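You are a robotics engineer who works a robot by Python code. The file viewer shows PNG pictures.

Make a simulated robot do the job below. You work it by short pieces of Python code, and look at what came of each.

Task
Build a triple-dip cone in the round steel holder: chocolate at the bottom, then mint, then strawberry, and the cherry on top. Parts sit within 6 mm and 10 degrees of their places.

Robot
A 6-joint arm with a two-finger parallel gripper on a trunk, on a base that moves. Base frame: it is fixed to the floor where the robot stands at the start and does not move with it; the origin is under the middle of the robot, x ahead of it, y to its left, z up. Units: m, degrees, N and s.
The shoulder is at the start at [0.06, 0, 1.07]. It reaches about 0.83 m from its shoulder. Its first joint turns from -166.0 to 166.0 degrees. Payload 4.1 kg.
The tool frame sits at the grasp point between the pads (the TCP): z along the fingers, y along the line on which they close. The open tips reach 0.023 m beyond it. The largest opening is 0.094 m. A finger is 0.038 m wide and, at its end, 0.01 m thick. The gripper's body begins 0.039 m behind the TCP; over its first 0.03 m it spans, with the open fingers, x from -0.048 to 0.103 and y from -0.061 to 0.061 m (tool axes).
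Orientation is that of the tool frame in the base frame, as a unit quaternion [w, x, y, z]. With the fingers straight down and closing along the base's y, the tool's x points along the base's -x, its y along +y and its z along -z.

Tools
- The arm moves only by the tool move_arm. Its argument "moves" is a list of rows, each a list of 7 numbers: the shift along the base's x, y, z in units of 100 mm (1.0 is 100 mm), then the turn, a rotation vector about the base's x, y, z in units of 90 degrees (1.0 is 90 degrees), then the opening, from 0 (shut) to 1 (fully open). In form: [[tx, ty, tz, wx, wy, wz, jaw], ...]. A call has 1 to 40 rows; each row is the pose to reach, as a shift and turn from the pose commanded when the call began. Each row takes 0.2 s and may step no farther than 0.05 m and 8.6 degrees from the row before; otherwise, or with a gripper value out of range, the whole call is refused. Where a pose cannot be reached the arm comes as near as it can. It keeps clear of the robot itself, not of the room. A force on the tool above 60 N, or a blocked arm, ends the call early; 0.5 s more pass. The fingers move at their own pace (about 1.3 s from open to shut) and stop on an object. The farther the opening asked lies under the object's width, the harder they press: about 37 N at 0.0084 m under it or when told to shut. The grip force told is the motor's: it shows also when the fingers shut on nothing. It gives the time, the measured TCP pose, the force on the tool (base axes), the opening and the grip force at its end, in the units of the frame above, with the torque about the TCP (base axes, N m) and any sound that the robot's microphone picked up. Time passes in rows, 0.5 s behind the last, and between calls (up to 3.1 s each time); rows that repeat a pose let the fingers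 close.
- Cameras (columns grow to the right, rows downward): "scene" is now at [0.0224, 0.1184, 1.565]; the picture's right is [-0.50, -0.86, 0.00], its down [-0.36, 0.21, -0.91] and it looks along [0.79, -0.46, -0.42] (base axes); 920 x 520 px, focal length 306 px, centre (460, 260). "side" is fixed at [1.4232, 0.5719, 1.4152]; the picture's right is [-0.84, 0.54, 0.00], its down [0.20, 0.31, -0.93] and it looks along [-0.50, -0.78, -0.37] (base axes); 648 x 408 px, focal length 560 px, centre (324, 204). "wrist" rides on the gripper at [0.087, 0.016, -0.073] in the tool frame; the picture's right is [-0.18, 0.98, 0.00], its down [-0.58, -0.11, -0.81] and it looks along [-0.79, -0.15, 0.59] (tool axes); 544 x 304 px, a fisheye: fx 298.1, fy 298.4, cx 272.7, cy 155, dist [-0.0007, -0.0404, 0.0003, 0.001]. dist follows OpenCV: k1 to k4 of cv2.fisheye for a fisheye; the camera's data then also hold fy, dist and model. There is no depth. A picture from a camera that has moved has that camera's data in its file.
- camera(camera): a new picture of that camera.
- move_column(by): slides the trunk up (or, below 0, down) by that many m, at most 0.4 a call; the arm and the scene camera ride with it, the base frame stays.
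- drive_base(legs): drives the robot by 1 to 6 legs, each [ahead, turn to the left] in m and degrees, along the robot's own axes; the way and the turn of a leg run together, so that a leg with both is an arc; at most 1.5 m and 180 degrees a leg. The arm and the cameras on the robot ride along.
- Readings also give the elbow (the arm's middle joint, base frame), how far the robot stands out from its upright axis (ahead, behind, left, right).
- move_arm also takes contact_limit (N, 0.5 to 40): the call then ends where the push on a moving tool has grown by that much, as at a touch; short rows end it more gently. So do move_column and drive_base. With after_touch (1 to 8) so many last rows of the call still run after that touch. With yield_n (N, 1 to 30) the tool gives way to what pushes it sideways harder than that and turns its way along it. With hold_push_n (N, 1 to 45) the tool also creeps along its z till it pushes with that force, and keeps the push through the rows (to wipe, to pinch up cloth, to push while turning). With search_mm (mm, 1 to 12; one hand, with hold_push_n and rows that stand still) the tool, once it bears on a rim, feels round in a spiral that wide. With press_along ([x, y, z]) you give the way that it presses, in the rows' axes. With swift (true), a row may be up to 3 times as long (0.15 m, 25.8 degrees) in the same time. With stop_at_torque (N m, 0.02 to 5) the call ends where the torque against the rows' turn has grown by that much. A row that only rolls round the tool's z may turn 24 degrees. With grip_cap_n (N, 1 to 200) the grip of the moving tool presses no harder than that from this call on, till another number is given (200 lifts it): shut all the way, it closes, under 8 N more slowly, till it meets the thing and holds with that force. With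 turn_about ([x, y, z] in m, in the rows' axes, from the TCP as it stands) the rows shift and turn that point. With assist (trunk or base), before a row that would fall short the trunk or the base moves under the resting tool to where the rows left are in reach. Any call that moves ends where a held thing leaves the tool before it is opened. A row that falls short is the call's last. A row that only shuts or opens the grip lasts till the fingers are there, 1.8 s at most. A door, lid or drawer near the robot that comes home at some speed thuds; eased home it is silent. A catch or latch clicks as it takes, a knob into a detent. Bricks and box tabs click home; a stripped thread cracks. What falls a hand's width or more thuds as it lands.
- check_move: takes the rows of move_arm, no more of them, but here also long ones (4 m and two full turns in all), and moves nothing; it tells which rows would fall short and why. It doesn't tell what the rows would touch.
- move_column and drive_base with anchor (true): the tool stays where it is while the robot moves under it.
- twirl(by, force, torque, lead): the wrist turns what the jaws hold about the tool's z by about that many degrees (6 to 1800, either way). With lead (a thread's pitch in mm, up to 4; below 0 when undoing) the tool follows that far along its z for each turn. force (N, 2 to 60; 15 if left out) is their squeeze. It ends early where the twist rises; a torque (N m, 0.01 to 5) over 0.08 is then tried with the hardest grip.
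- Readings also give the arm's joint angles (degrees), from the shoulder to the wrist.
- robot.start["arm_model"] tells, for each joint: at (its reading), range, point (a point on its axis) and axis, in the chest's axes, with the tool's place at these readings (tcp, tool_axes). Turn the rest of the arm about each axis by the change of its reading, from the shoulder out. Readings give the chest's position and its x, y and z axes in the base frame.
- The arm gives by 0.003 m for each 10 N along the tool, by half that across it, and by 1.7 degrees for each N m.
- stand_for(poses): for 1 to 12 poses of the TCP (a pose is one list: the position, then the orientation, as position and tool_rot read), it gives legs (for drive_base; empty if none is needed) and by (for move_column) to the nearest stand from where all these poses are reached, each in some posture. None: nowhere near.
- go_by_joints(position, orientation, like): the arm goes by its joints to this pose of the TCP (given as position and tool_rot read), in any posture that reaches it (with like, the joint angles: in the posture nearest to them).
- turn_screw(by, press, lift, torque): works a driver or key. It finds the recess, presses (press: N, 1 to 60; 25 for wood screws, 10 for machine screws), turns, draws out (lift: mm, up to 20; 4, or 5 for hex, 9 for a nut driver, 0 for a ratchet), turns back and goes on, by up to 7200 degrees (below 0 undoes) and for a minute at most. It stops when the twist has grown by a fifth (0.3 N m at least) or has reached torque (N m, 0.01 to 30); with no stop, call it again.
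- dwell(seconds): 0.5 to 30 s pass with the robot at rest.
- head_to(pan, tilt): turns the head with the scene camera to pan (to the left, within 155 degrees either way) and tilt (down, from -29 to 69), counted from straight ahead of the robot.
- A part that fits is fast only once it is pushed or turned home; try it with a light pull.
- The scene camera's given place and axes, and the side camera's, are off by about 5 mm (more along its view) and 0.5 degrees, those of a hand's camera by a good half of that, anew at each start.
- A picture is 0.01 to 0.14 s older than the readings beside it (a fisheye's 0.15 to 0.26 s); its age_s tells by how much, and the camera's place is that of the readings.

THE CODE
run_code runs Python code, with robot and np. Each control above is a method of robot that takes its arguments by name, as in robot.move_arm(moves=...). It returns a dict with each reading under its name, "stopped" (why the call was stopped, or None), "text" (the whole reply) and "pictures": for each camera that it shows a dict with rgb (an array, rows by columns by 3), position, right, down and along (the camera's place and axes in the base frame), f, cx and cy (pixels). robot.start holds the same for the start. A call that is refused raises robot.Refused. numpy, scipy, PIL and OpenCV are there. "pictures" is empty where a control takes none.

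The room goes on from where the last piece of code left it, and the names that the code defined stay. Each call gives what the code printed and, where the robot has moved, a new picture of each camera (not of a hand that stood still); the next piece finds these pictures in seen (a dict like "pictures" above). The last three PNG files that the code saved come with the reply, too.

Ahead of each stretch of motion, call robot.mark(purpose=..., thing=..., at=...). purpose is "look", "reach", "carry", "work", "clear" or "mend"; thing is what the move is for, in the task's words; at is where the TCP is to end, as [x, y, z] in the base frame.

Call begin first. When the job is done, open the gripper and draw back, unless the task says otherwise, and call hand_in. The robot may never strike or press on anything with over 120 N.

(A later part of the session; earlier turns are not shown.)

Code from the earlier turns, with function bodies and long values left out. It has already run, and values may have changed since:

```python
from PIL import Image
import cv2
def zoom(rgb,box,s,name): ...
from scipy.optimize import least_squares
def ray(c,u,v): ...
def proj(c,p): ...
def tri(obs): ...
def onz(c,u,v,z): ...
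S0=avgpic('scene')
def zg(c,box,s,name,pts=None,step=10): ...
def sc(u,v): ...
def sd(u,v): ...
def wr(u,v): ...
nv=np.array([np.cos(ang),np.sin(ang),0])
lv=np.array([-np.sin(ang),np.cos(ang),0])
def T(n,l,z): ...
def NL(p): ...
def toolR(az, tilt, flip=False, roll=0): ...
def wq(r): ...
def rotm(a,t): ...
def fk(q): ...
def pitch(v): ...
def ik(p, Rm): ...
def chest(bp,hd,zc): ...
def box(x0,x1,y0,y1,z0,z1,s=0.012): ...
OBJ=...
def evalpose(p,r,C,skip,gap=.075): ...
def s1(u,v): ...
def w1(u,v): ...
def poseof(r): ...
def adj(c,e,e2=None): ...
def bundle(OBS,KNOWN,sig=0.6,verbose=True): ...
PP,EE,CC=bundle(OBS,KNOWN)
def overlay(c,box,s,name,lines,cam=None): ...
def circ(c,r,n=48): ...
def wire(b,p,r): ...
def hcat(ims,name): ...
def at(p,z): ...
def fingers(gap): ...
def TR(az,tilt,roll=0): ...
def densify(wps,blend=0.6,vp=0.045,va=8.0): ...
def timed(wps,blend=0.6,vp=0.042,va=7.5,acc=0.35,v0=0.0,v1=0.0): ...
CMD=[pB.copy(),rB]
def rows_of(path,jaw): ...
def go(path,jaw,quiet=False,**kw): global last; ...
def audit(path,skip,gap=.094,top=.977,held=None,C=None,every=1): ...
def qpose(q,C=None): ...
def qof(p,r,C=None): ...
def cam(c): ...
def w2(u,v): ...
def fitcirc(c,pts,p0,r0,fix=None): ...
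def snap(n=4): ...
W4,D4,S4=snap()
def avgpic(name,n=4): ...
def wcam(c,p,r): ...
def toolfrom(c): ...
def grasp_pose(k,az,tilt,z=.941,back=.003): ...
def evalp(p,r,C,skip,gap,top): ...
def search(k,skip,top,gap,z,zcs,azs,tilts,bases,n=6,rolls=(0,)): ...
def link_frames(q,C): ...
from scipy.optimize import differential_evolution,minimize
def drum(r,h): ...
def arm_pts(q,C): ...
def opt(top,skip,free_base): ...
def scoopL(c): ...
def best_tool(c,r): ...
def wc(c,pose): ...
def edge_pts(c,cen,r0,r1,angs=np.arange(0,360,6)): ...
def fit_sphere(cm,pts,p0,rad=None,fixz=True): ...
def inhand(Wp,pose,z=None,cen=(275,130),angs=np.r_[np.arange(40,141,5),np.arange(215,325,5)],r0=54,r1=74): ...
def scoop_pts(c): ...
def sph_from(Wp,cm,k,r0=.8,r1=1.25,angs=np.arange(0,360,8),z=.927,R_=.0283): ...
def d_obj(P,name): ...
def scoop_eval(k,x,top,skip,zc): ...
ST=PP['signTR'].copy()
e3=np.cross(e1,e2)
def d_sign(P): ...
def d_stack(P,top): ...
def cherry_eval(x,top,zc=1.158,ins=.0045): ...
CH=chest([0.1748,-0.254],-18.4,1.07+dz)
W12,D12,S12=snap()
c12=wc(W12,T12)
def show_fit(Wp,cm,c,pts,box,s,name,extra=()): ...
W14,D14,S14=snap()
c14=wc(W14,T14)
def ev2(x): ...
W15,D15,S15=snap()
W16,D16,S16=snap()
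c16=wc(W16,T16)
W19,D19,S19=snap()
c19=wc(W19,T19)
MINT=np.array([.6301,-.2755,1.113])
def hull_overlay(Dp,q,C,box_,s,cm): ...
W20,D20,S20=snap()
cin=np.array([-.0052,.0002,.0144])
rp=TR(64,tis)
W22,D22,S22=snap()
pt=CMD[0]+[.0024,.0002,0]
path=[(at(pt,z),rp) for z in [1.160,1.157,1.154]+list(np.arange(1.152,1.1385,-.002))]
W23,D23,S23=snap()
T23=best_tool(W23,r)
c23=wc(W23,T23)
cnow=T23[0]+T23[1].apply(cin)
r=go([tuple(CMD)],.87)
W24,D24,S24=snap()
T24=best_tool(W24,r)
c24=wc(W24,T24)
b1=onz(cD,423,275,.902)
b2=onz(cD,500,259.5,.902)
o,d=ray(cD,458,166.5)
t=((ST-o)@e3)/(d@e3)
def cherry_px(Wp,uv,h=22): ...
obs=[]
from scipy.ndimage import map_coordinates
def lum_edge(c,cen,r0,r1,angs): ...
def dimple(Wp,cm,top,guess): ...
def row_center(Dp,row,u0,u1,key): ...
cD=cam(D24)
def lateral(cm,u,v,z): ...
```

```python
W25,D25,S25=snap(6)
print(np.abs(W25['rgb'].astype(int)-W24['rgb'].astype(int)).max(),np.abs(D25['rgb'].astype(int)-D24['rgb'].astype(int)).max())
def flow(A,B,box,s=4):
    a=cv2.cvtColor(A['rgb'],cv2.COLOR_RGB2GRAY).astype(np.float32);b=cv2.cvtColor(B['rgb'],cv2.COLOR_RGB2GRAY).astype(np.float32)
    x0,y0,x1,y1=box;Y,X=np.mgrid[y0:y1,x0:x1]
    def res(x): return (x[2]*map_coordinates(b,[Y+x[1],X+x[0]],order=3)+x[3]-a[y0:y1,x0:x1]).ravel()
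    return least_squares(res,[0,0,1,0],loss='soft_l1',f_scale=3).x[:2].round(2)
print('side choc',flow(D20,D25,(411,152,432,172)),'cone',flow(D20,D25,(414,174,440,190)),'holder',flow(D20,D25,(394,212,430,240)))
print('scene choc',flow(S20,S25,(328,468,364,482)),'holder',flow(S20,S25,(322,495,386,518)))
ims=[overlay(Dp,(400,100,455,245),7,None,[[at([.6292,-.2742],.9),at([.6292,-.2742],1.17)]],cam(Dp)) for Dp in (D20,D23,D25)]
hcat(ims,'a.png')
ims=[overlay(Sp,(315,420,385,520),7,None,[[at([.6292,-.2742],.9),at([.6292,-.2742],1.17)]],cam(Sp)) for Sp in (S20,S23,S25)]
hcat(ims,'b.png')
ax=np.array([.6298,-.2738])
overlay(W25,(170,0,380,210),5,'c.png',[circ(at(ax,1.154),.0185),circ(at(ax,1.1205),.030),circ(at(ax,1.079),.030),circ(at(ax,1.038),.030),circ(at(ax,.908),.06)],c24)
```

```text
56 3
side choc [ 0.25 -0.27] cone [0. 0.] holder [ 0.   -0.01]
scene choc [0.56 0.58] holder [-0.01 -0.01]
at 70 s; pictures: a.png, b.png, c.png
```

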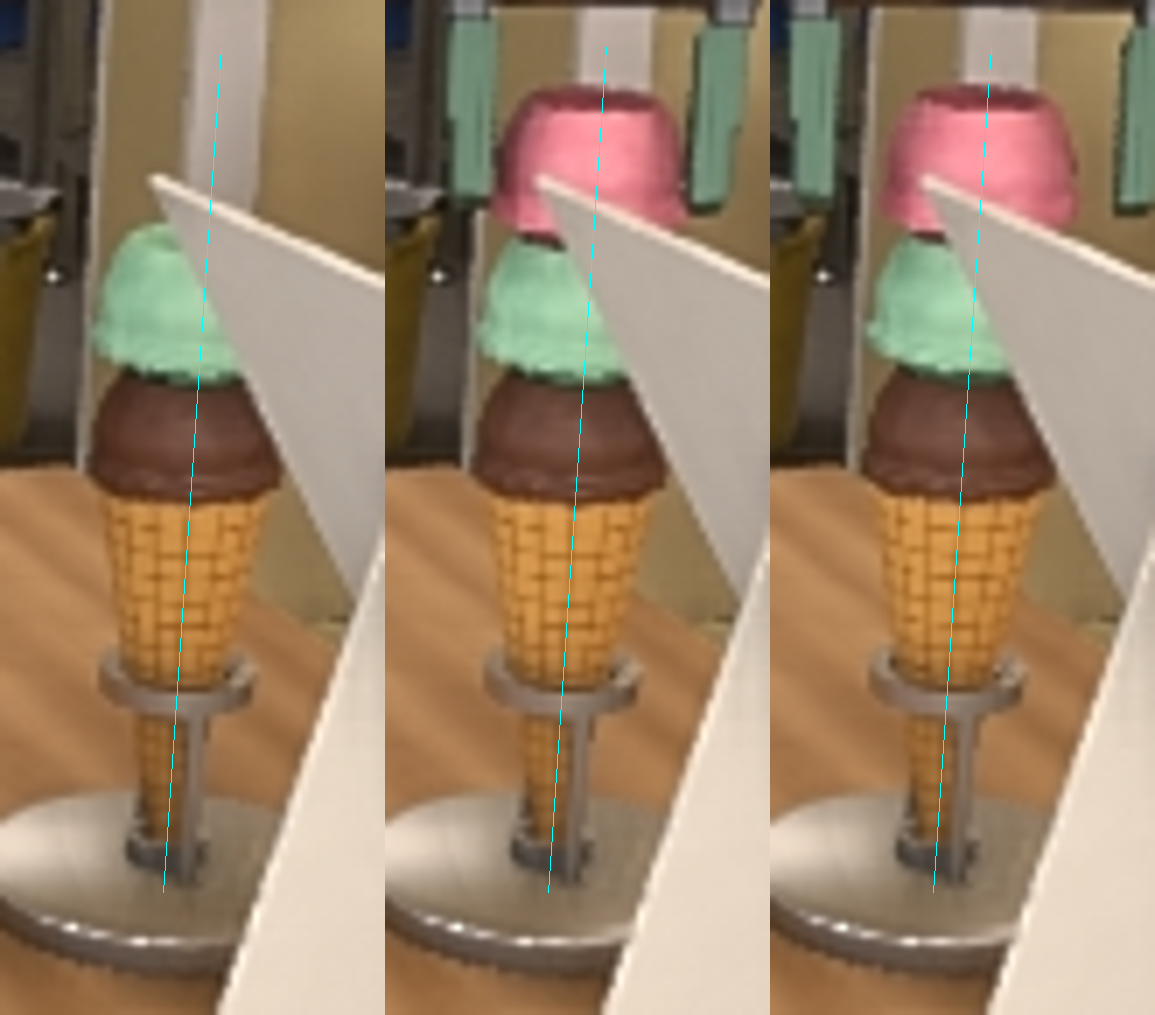

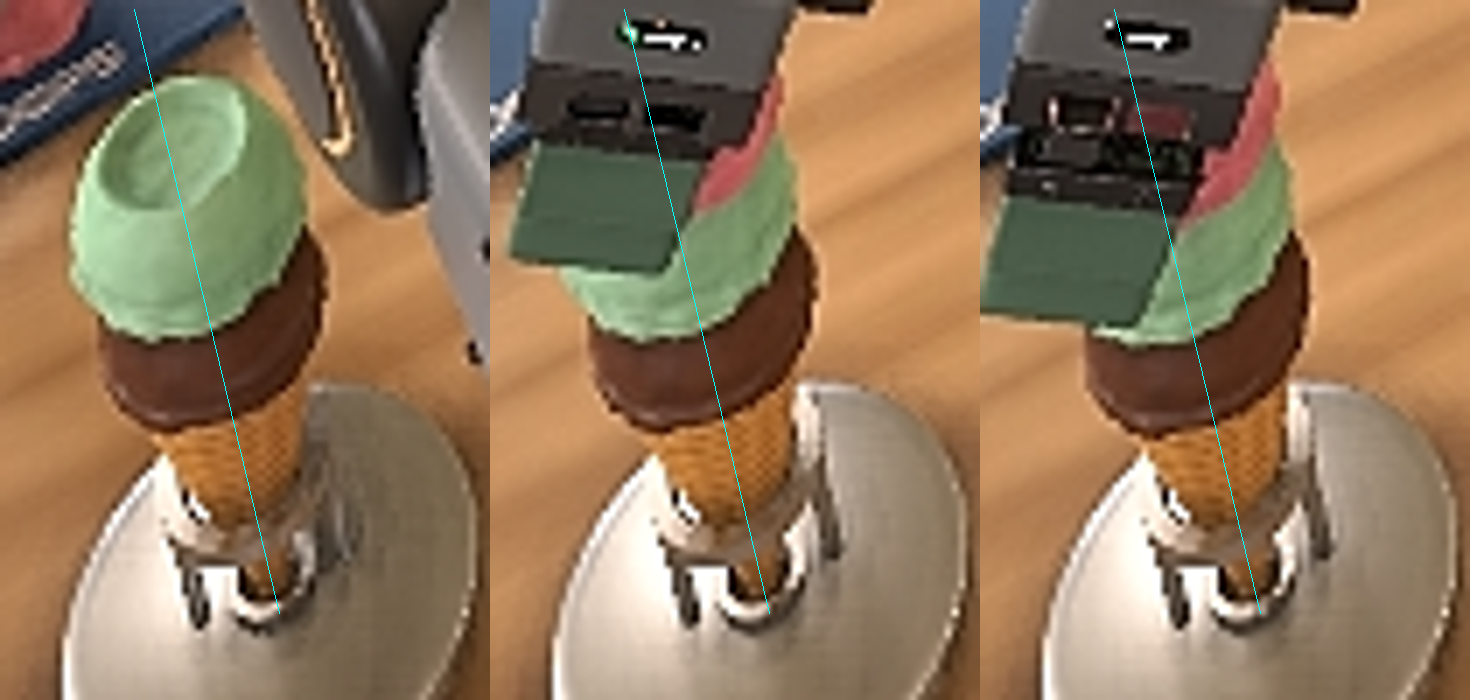

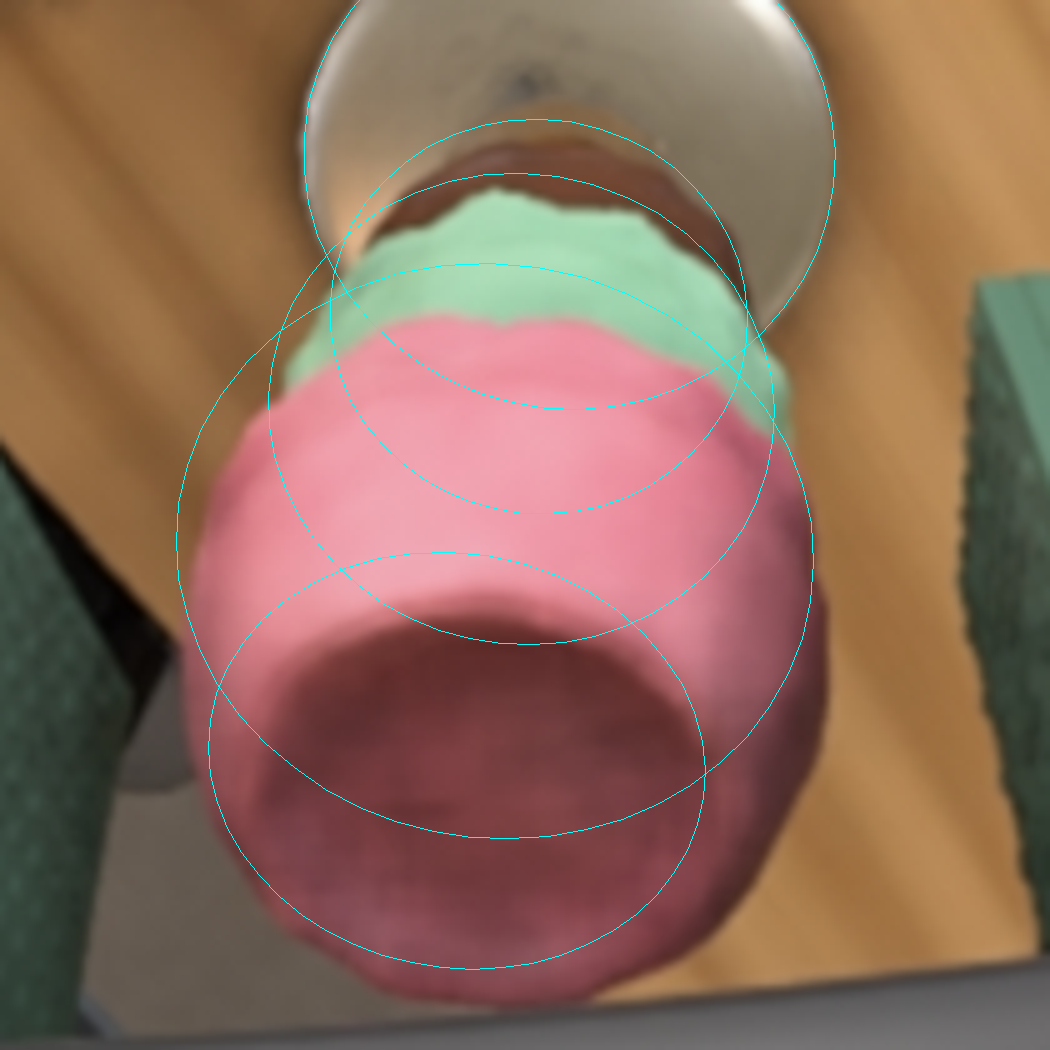

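```python
def flow(A,B,box):
    a=A['rgb'].astype(float);b=B['rgb'].astype(float)
    a=np.stack([cv2.GaussianBlur(a[...,k],(0,0),.7) for k in range(3)],-1);b=np.stack([cv2.GaussianBlur(b[...,k],(0,0),.7) for k in range(3)],-1)
    x0,y0,x1,y1=box;Y,X=np.mgrid[y0:y1,x0:x1]
    def res(x): return np.concatenate([(x[2]*map_coordinates(b[...,k],[Y+x[1],X+x[0]],order=3)+x[3]-a[y0:y1,x0:x1,k]).ravel() for k in range(3)])
    return least_squares(res,[0.05,0.05,1,0],loss='soft_l1',f_scale=3,diff_step=1e-3).x[:2].round(2)
for nm,bx in {'mint':(413,138,426,153),'choc':(413,156,432,170),'cone top':(417,174,436,184),'cone mid':(418,184,434,194),'cone low':(418,204,426,216),'holder':(398,214,430,238)}.items():
    print('side',nm,flow(D20,D23,bx),flow(D23,D25,bx))
for nm,bx in {'mint':(345,455,362,467),'choc':(330,470,362,480),'cone':(337,483,358,492),'holder':(322,500,386,518)}.items():
    print('scene',nm,flow(S22,S23,bx),flow(S23,S25,bx))
print('side straw',flow(D23,D25,(419,113,440,124)))
# dimple shape, seen from above in earlier pictures
def enh(Wp,box,s):
    im=Wp['rgb'][box[1]:box[3],box[0]:box[2]].astype(float).mean(2);lo,hi=np.percentile(im,[2,98]);im=np.clip((im-lo)/(hi-lo),0,1)*255
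    return Image.fromarray(im.astype(np.uint8)).resize((int((box[2]-box[0])*s),int((box[3]-box[1])*s)),Image.BICUBIC).convert('RGB')
hcat([enh(W20,(232,70,314,142),6),enh(W25,(218,115,320,198),5),enh(W15,(238,70,318,145),6)],'a.png')
zg(S0,(385,330,440,382),18,'b.png')
zg(S0,(320,340,360,405),14,'c.png')
```

```text
side mint [-0.16  0.06] [ 0.94 -0.28]
side choc [-0.15 -0.04] [ 0.6  -0.27]
side cone top [-0.18 -0.03] [ 0.45 -0.11]
side cone mid [-0.15  0.07] [ 0.22 -0.1 ]
side cone low [-0.18  0.12] [-0.02 -0.08]
side holder [-0.09 -0.02] [0.01 0.  ]
scene mint [-0.01  0.02] [0.65 0.97]
scene choc [ 0.02 -0.12] [0.52 0.65]
scene cone [ 0.02 -0.04] [ 0.02 -0.01]
scene holder [ 0.01 -0.02] [0.   0.01]
side straw [ 0.46 -0.15]
at 70 s; pictures: a.png, b.png, c.png
```

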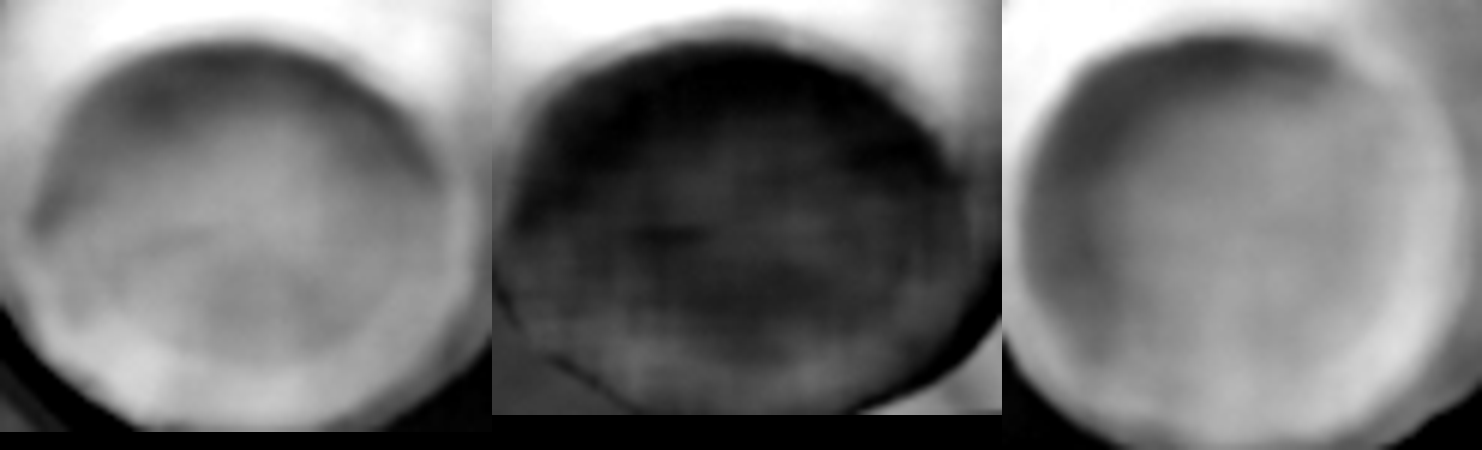

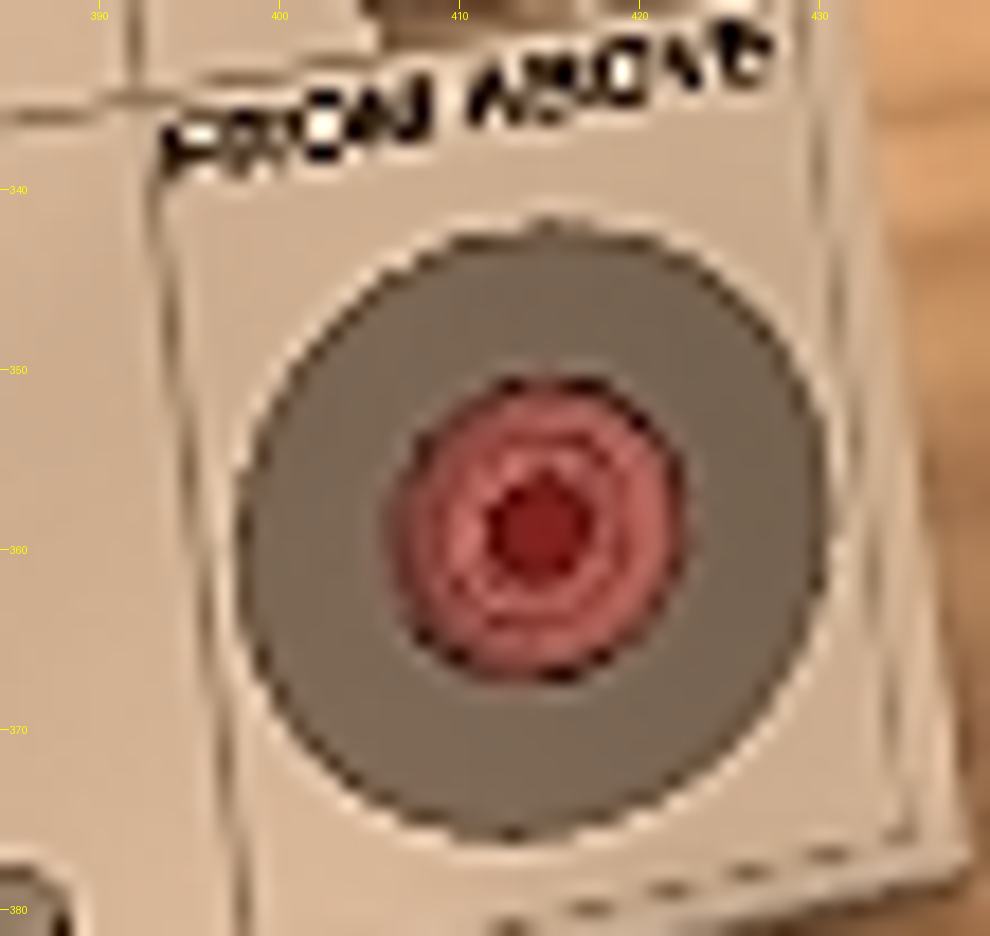

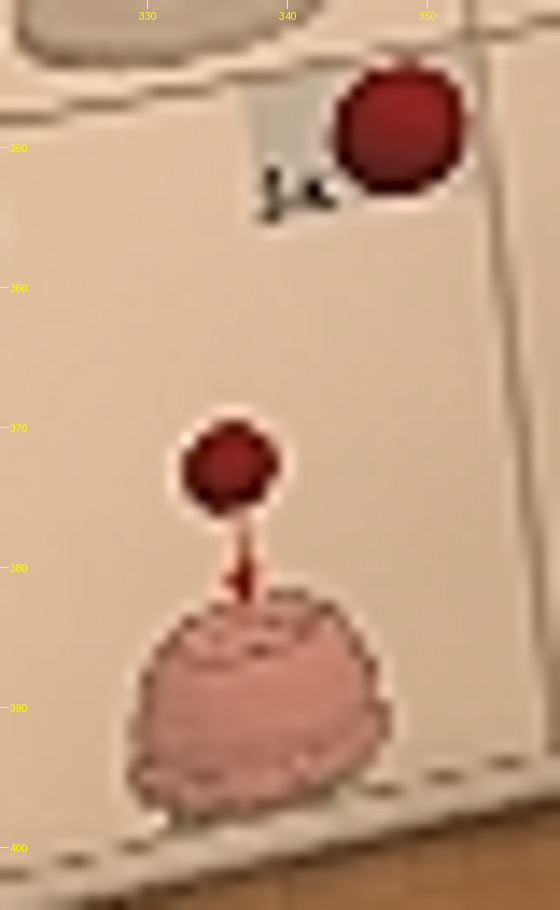

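```python
STRAW=np.array([.6290,-.2776,1.155]);HOLD=STRAW.copy();OBJ.pop('straw')
PP['cherry']=np.array([.9115,-.1470,.916]);OBJ['cherry']=PP['cherry']
d_plate=d_sign
def d_sign(P):
    n=P@nv;l=P@lv;z=P[:,2]
    ed=((n-.78)*(1.104-.902)+(z-.902)*(.78-.718))/np.hypot(.202,.062)
    sup=np.hypot(np.maximum(np.maximum(ed,z-1.104),np.maximum(0,-(P-ST)@e3*-1)),np.maximum(0,np.abs(l-.102)-.006))
    return np.minimum(d_plate(P),sup)
ZC=CH[0][2]
def f(x):
    e=cherry_eval(x,1.155,zc=ZC,ins=.0038)
    return 1 if e is None else -(min(e[2]+.003,e[4])+10*min(0,e[3]-.0035)+10*min(0,e[5]-.907))
for sd0 in (0,1):
    s=differential_evolution(f,[(45,80),(30,52),(-18,12)],seed=sd0,maxiter=30,popsize=8,polish=False,tol=1e-3);e=cherry_eval(s.x,1.155,zc=ZC,ins=.0038)
    print(s.x.round(1),'D %.3f sign %.4f obj %.4f stack %.4f zf %.4f'%e[1:6],e[0].round(),e[6].round(4))
xch=s.x.copy();pch,rch=e[6],e[7]
# how the clearances change when the hand is shifted from the grasp
for dn,dl,dz in ((0,0,0),(0,0,.015),(0,0,.03),(0,-.01,.02),(0,-.02,.03),(0,-.02,.05),(.01,-.02,.03),(0,-.04,.06),(0,-.08,.1)):
    e=evalp(pch+T(dn,dl,dz),rch,CH,['cherry'],.04,1.155);print((dn,dl,dz),'sign %.4f obj %.4f stack %.4f'%e[2:5])
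```

```text
[59.2 41.8 -6.8] D 0.600 sign 0.0142 obj 0.0036 stack 0.0172 zf 0.9070 [-23.  68.  59.  56.  31.  90.] [ 0.9092 -0.1469  0.939 ]
[59.1 41.9 -6.9] D 0.600 sign 0.0143 obj 0.0036 stack 0.0173 zf 0.9070 [-23.  68.  59.  56.  30.  90.] [ 0.9091 -0.1469  0.939 ]
(0, 0, 0) sign 0.0143 obj 0.0036 stack 0.0173
(0, 0, 0.015) sign 0.0129 obj 0.0149 stack 0.0244
(0, 0, 0.03) sign 0.0119 obj 0.0254 stack 0.0307
(0, -0.01, 0.02) sign 0.0204 obj 0.0161 stack 0.0231
(0, -0.02, 0.03) sign 0.0281 obj 0.0160 stack 0.0248
(0, -0.02, 0.05) sign 0.0303 obj 0.0294 stack 0.0348
(0.01, -0.02, 0.03) sign 0.0307 obj 0.0183 stack 0.0226
(0, -0.04, 0.06) sign 0.0483 obj 0.0236 stack 0.0368
(0, -0.08, 0.1) sign 0.0909 obj 0.0593 stack 0.0603
at 70 s; pictures: none, as the robot has not moved
```

```python
CMD[0]=CMD[0]+0.6*(T24[0]-CMD[0])
p=CMD[0]
prech=pch+T(0,-.016,.036)
wps=[tuple(CMD),(p+[0,0,.078],rp),(T(.80,-.088,1.225),TR(62,30,-3)),(T(.90,-.04,1.13),TR(60,39,-6)),(pch+T(0,-.05,.085),rch),(prech,rch)]
path=timed(wps,blend=.4,vp=.038,acc=.22)
jaw=np.interp(np.arange(len(path)),[3,9],[.87,.42])
audit(path[:4],['cherry'],gap=.082,top=1.155);audit(path[3:]+[(pch+T(0,-.006,.016),rch),(pch,rch)],['cherry'],gap=.06,top=1.155)
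print(robot.check_move(moves=rows_of(path+[(pch,rch)],.42))['text'])
```

```text
0 [ 0.682 -0.094  1.152] [-11   4 118  23  48 110] sign arm 0.204 hand 0.097 | van 0.281 | stack arm 0.131 hand 0.010 | zmin 1.123 
1 [ 0.682 -0.094  1.164] [-11   3 117  22  50 111] sign arm 0.212 hand 0.106 | van 0.290 | stack arm 0.143 hand 0.012 | zmin 1.136 
2 [ 0.682 -0.094  1.184] [-11   2 115  21  53 113] sign arm 0.227 hand 0.112 | purple 0.304 | stack arm 0.162 hand 0.019 | zmin 1.156 
3 [ 0.684 -0.093  1.212] [-11   0 112  20  58 115] sign arm 0.247 hand 0.116 | purple 0.322 | stack arm 0.188 hand 0.036 | zmin 1.184 
0 [ 0.684 -0.093  1.212] [-11   0 112  20  58 115] sign arm 0.247 hand 0.114 | van 0.328 | stack arm 0.188 hand 0.031 | zmin 1.184 
1 [ 0.714 -0.092  1.225] [-10   4 105  22  59 113] sign arm 0.250 hand 0.105 | purple 0.319 | stack arm 0.197 hand 0.041 | zmin 1.196 
2 [ 0.751 -0.09   1.225] [ -8  10  99  25  59 110] sign arm 0.245 hand 0.089 | purple 0.297 | stack arm 0.195 hand 0.044 | zmin 1.195 
3 [ 0.787 -0.088  1.224] [ -7  16  92  29  59 107] sign arm 0.242 hand 0.082 | purple 0.277 | stack arm 0.196 hand 0.065 | zmin 1.194 
4 [ 0.818 -0.079  1.208] [ -7  22  88  32  56 105] sign arm 0.226 hand 0.076 | purple 0.251 | stack arm 0.183 hand 0.084 | zmin 1.177 
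5 [ 0.843 -0.067  1.184] [ -8  27  85  35  53 102] sign arm 0.205 hand 0.077 | purple 0.223 | stack arm 0.165 hand 0.087 | zmin 1.153 
6 [ 0.868 -0.055  1.16 ] [ -9  33  81  38  51 100] sign arm 0.186 hand 0.087 | purple 0.197 | stack arm 0.152 hand 0.099 | zmin 1.128 
7 [ 0.892 -0.042  1.136] [-9 38 76 42 49 97] sign arm 0.171 hand 0.093 | van 0.169 | stack arm 0.135 hand 0.110 | zmin 1.104 
8 [ 0.903 -0.021  1.109] [-11  43  74  44  45  95] sign arm 0.146 hand 0.091 | van 0.135 | stack arm 0.113 hand 0.112 | zmin 1.076 
9 [0.907 0.003 1.082] [-13  46  73  47  42  94] sign arm 0.119 hand 0.082 | van 0.105 | stack arm 0.091 hand 0.111 | zmin 1.049 
10 [0.911 0.027 1.055] [-16  50  71  49  39  93] sign arm 0.093 hand 0.082 | van 0.078 | stack arm 0.070 hand 0.112 | zmin 1.022 
11 [0.914 0.05  1.028] [-18  54  69  52  36  92] sign arm 0.068 hand 0.083 | van 0.051 | stack arm 0.053 hand 0.118 | zmin 0.995 
12 [0.915 0.067 1.006] [-19  57  67  53  34  91] sign arm 0.048 hand 0.086 | van 0.031 | stack arm 0.041 hand 0.125 | zmin 0.973 
13 [0.915 0.079 0.989] [-20  60  65  54  33  91] sign arm 0.035 hand 0.093 | van 0.025 | stack arm 0.034 hand 0.131 | zmin 0.956 
14 [0.915 0.086 0.979] [-21  62  64  54  32  91] sign arm 0.028 hand 0.092 | van 0.023 | stack arm 0.030 hand 0.135 | zmin 0.946 
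15 [0.915 0.089 0.975] [-21  62  63  54  32  91] sign arm 0.025 hand 0.090 | van 0.022 | stack arm 0.029 hand 0.136 | zmin 0.942 
16 [0.915 0.099 0.955] [-22  65  61  55  31  90] sign arm 0.017 hand 0.082 | van 0.014 | stack arm 0.023 hand 0.142 | zmin 0.922 
17 [0.915 0.105 0.939] [-23  68  59  56  30  90] sign arm 0.014 hand 0.077 | van 0.004 | stack arm 0.017 hand 0.145 | zmin 0.906 
every row is in reach
at 70 s; pictures: scene, wrist, side
```

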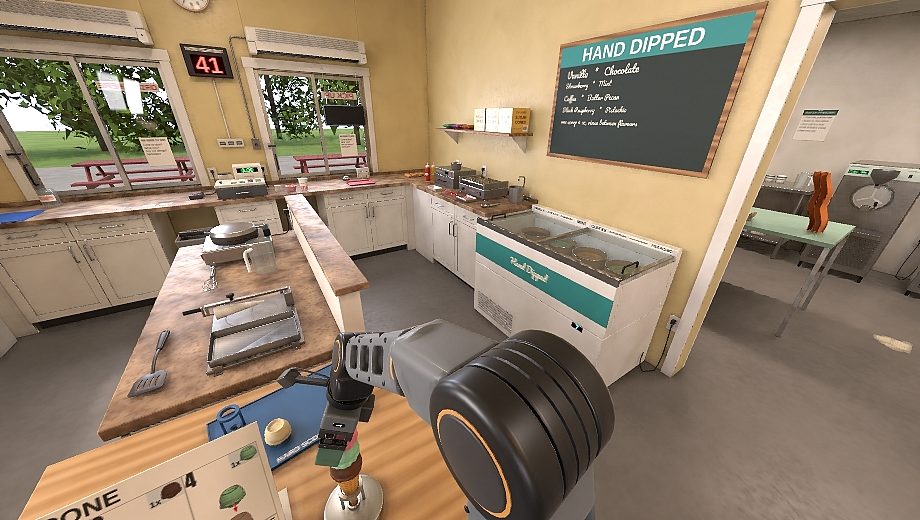

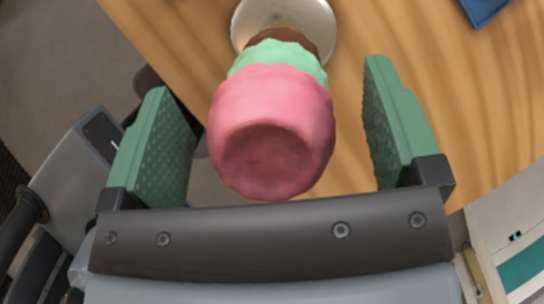

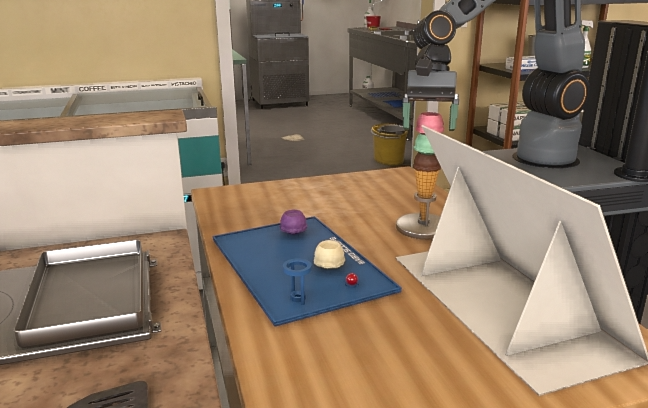

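```python
robot.mark(purpose="reach",thing="cherry",at=list(map(float,pch)))
r=go(path,jaw)
W26,D26,S26=snap();T26=best_tool(W26,r);c26=wc(W26,T26);print(T26[0],CMD[0])
q26=qof(*T26,CH);print(q26)
hull_overlay(D26,q26,CH,(330,40,510,180),7,cam(D26)).save('a.png')
hull_overlay(S26,q26,CH,(220,370,420,520),6,cam(S26)).save('b.png')
u,v,rr_=cherry_px(W26,proj(c26,PP['cherry']),35);print(u,v,rr_,proj(c26,PP['cherry']))
overlay(W26,(170,40,420,230),5,'c.png',[circ(PP['cherry'],.0107),circ(at(PP['cherry'],.907),.0135)]+scoopL(OBJ['van']),c26)
```

```text
t: 74.1
position: [0.9062, -0.1639, 0.973]
tool_rot: [-0.114, 0.846, 0.396, 0.338]
wrist_force: [0.2, -0.4, -0.3]
torque: [-0.02, -0.04, 0.02]
finger_gap: 0.0394
grasp_force: 0.1
joint angles: [-21.1, 62.4, 0.0, 63.2, 54.4, 32.3, 91.0]
elbow: [0.5242, -0.2609, 1.2711]
joints allow a turn about the tool's z of: [80.0, -260.0]
trunk travel left (down, up): [-0.589, 0.001]
robot x, y, heading: [0.1733, -0.2514, -18.5]
stands out: [0.704, 0.257, 0.354, 0.268]
chest position: [0.1756, -0.2549, 1.1585]
chest axes: [[0.9495, -0.3137, -0.0001], [0.3137, 0.9495, -0.0002], [0.0002, 0.0001, 1.0]]
head pan, tilt: [-30.2, 24.7]
err mm [ 1.4 -1.6 -2. ] deg [0.16 0.27 0.01]
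[ 0.90583665 -0.16311889  0.97287402] [ 0.90479421 -0.16230251  0.97496135]
[-21.18988355  62.65754083  62.82075385  54.1249345   32.4272798
  91.26270108]
258.6080136402387 100.05285592497869 17.639385299512433 [258.63553511  99.75853809]
at 74 s; pictures: scene, wrist, side, a.png, b.png, c.png
```

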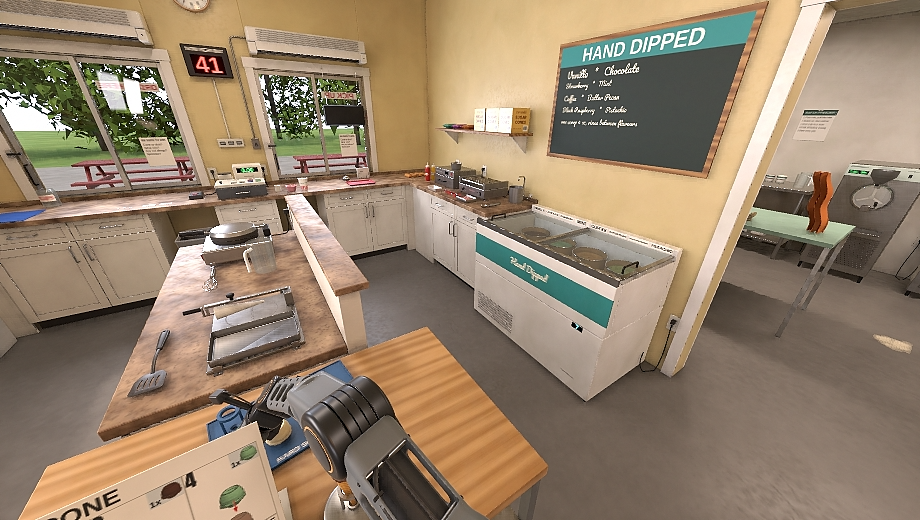

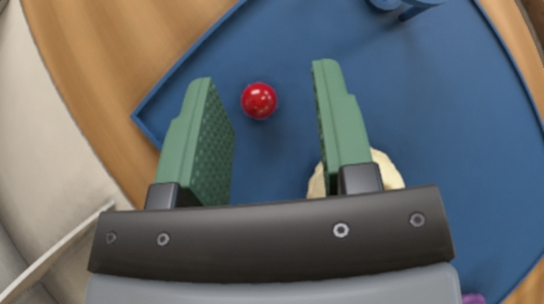

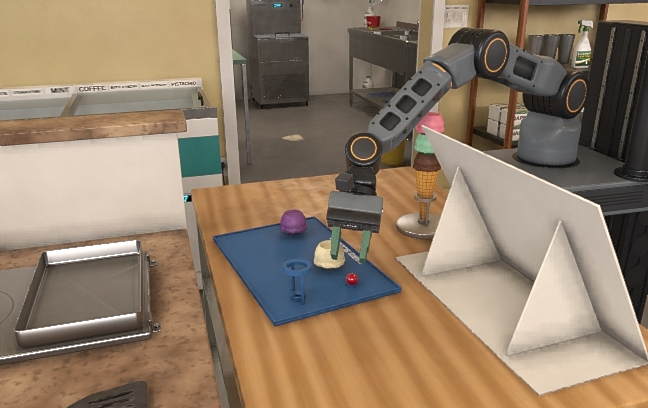

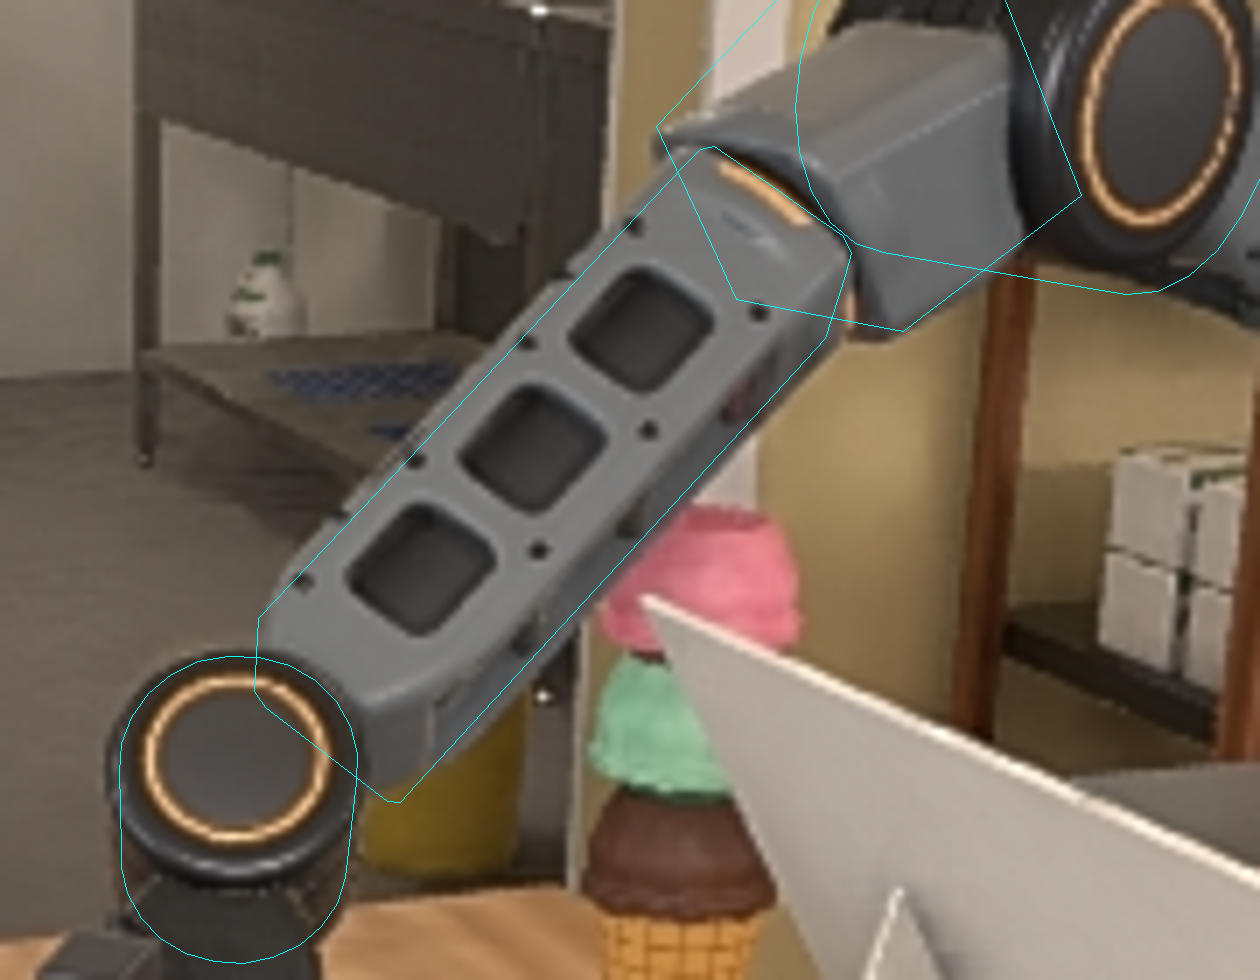

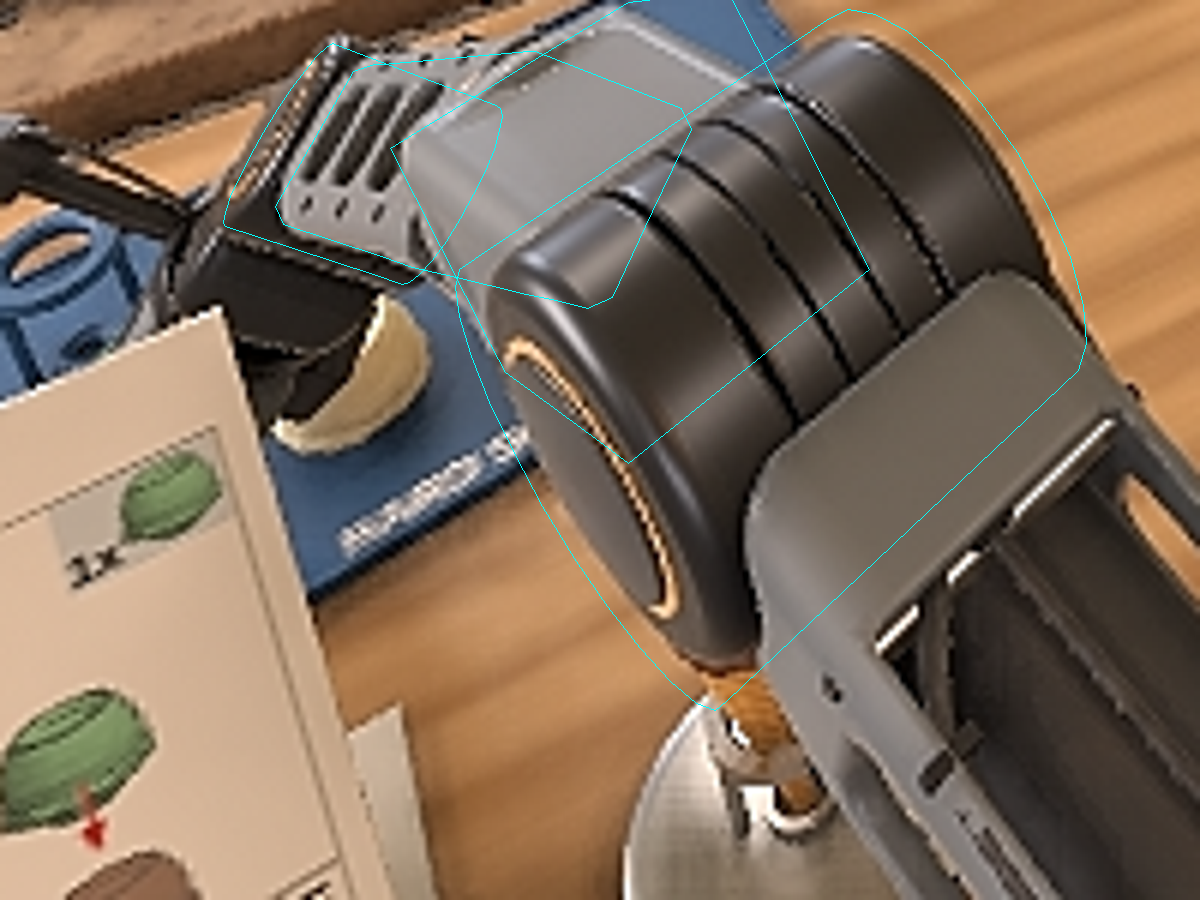

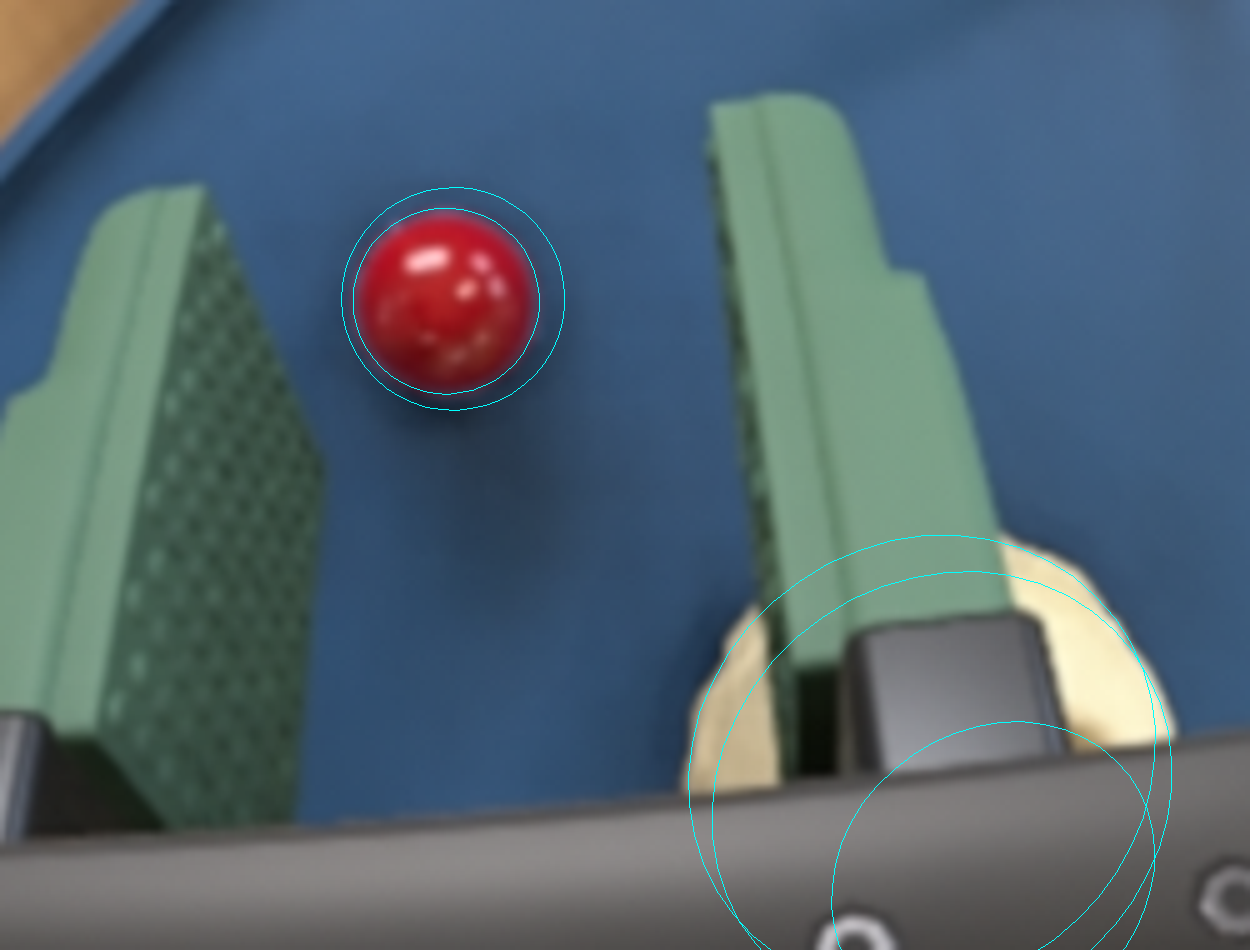

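```python
off=0.8*(T26[0]-CMD[0])
pg=pch-off
path=timed([tuple(CMD),(pg+T(0,-.005,.015),rch),(pg,rch)],blend=.3,vp=.006,acc=.5)
print(len(path))
r=go(path,.40,contact_limit=3.0)
W27,D27,S27=snap();T27=best_tool(W27,r);c27=wc(W27,T27);print(T27[0],pch)
q27=qof(*T27,CH);print(q27)
u,v,rr_=cherry_px(W27,proj(c27,PP['cherry']),40);print(u,v,rr_,proj(c27,PP['cherry']))
print('cherry in tool',T27[1].inv().apply(PP['cherry']-T27[0]))
g=r['finger_gap']/2
Lf=[[T27[0]+T27[1].apply(t) for t in ([.018,s*g,-.025],[.018,s*g,.022],[-.018,s*g,.022],[-.018,s*g,-.025])] for s in(1,-1)]
overlay(W27,(170,40,420,230),5,'c.png',[circ(PP['cherry'],.0102)]+Lf,c27)
hcat([overlay(D27,(305,215,395,300),8,None,Lf+[[PP['cherry']]],cam(D27)),overlay(D27,(385,70,475,200),7,None,[],cam(D27))],'a.png')
print('straw',flow(D26,D27,(432,116,446,128)),'van',flow(D26,D27,(313,250,328,270)),'sign',flow(D26,D27,(440,128,470,150)))
```

```text
9
t: 76.5
position: [0.9078, -0.1478, 0.941]
tool_rot: [-0.112, 0.847, 0.396, 0.338]
wrist_force: [0.4, -0.3, 0.4]
torque: [0.02, 0.01, -0.04]
finger_gap: 0.0394
grasp_force: 0.1
joint angles: [-22.7, 67.0, 0.0, 60.0, 56.1, 30.4, 90.2]
elbow: [0.531, -0.2512, 1.2452]
joints allow a turn about the tool's z of: [80.0, -260.0]
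trunk travel left (down, up): [-0.589, 0.001]
robot x, y, heading: [0.1733, -0.2514, -18.5]
stands out: [0.702, 0.257, 0.37, 0.268]
chest position: [0.1755, -0.2549, 1.1585]
chest axes: [[0.9495, -0.3137, -0.0001], [0.3137, 0.9495, -0.0001], [0.0001, 0.0001, 1.0]]
head pan, tilt: [-30.2, 24.7]
err mm [-0.5 -1.6  0.4] deg [-0.05  0.22 -0.11]
[ 0.90837039 -0.14678572  0.94083585] [ 0.90912381 -0.14689944  0.93896135]
[-22.77312874  67.30592645  59.68637067  55.77791974  30.47242702
  90.47948669]
276.05954406260634 129.57128274923443 21.627676198498083 [275.3515117 128.5242948]
cherry in tool [-0.01510817  0.00056861  0.01995193]
straw [1.88 3.62] van [-0.03 -0.11] sign [-0.05 -0.02]
at 77 s; pictures: scene, wrist, side, c.png, a.png
```

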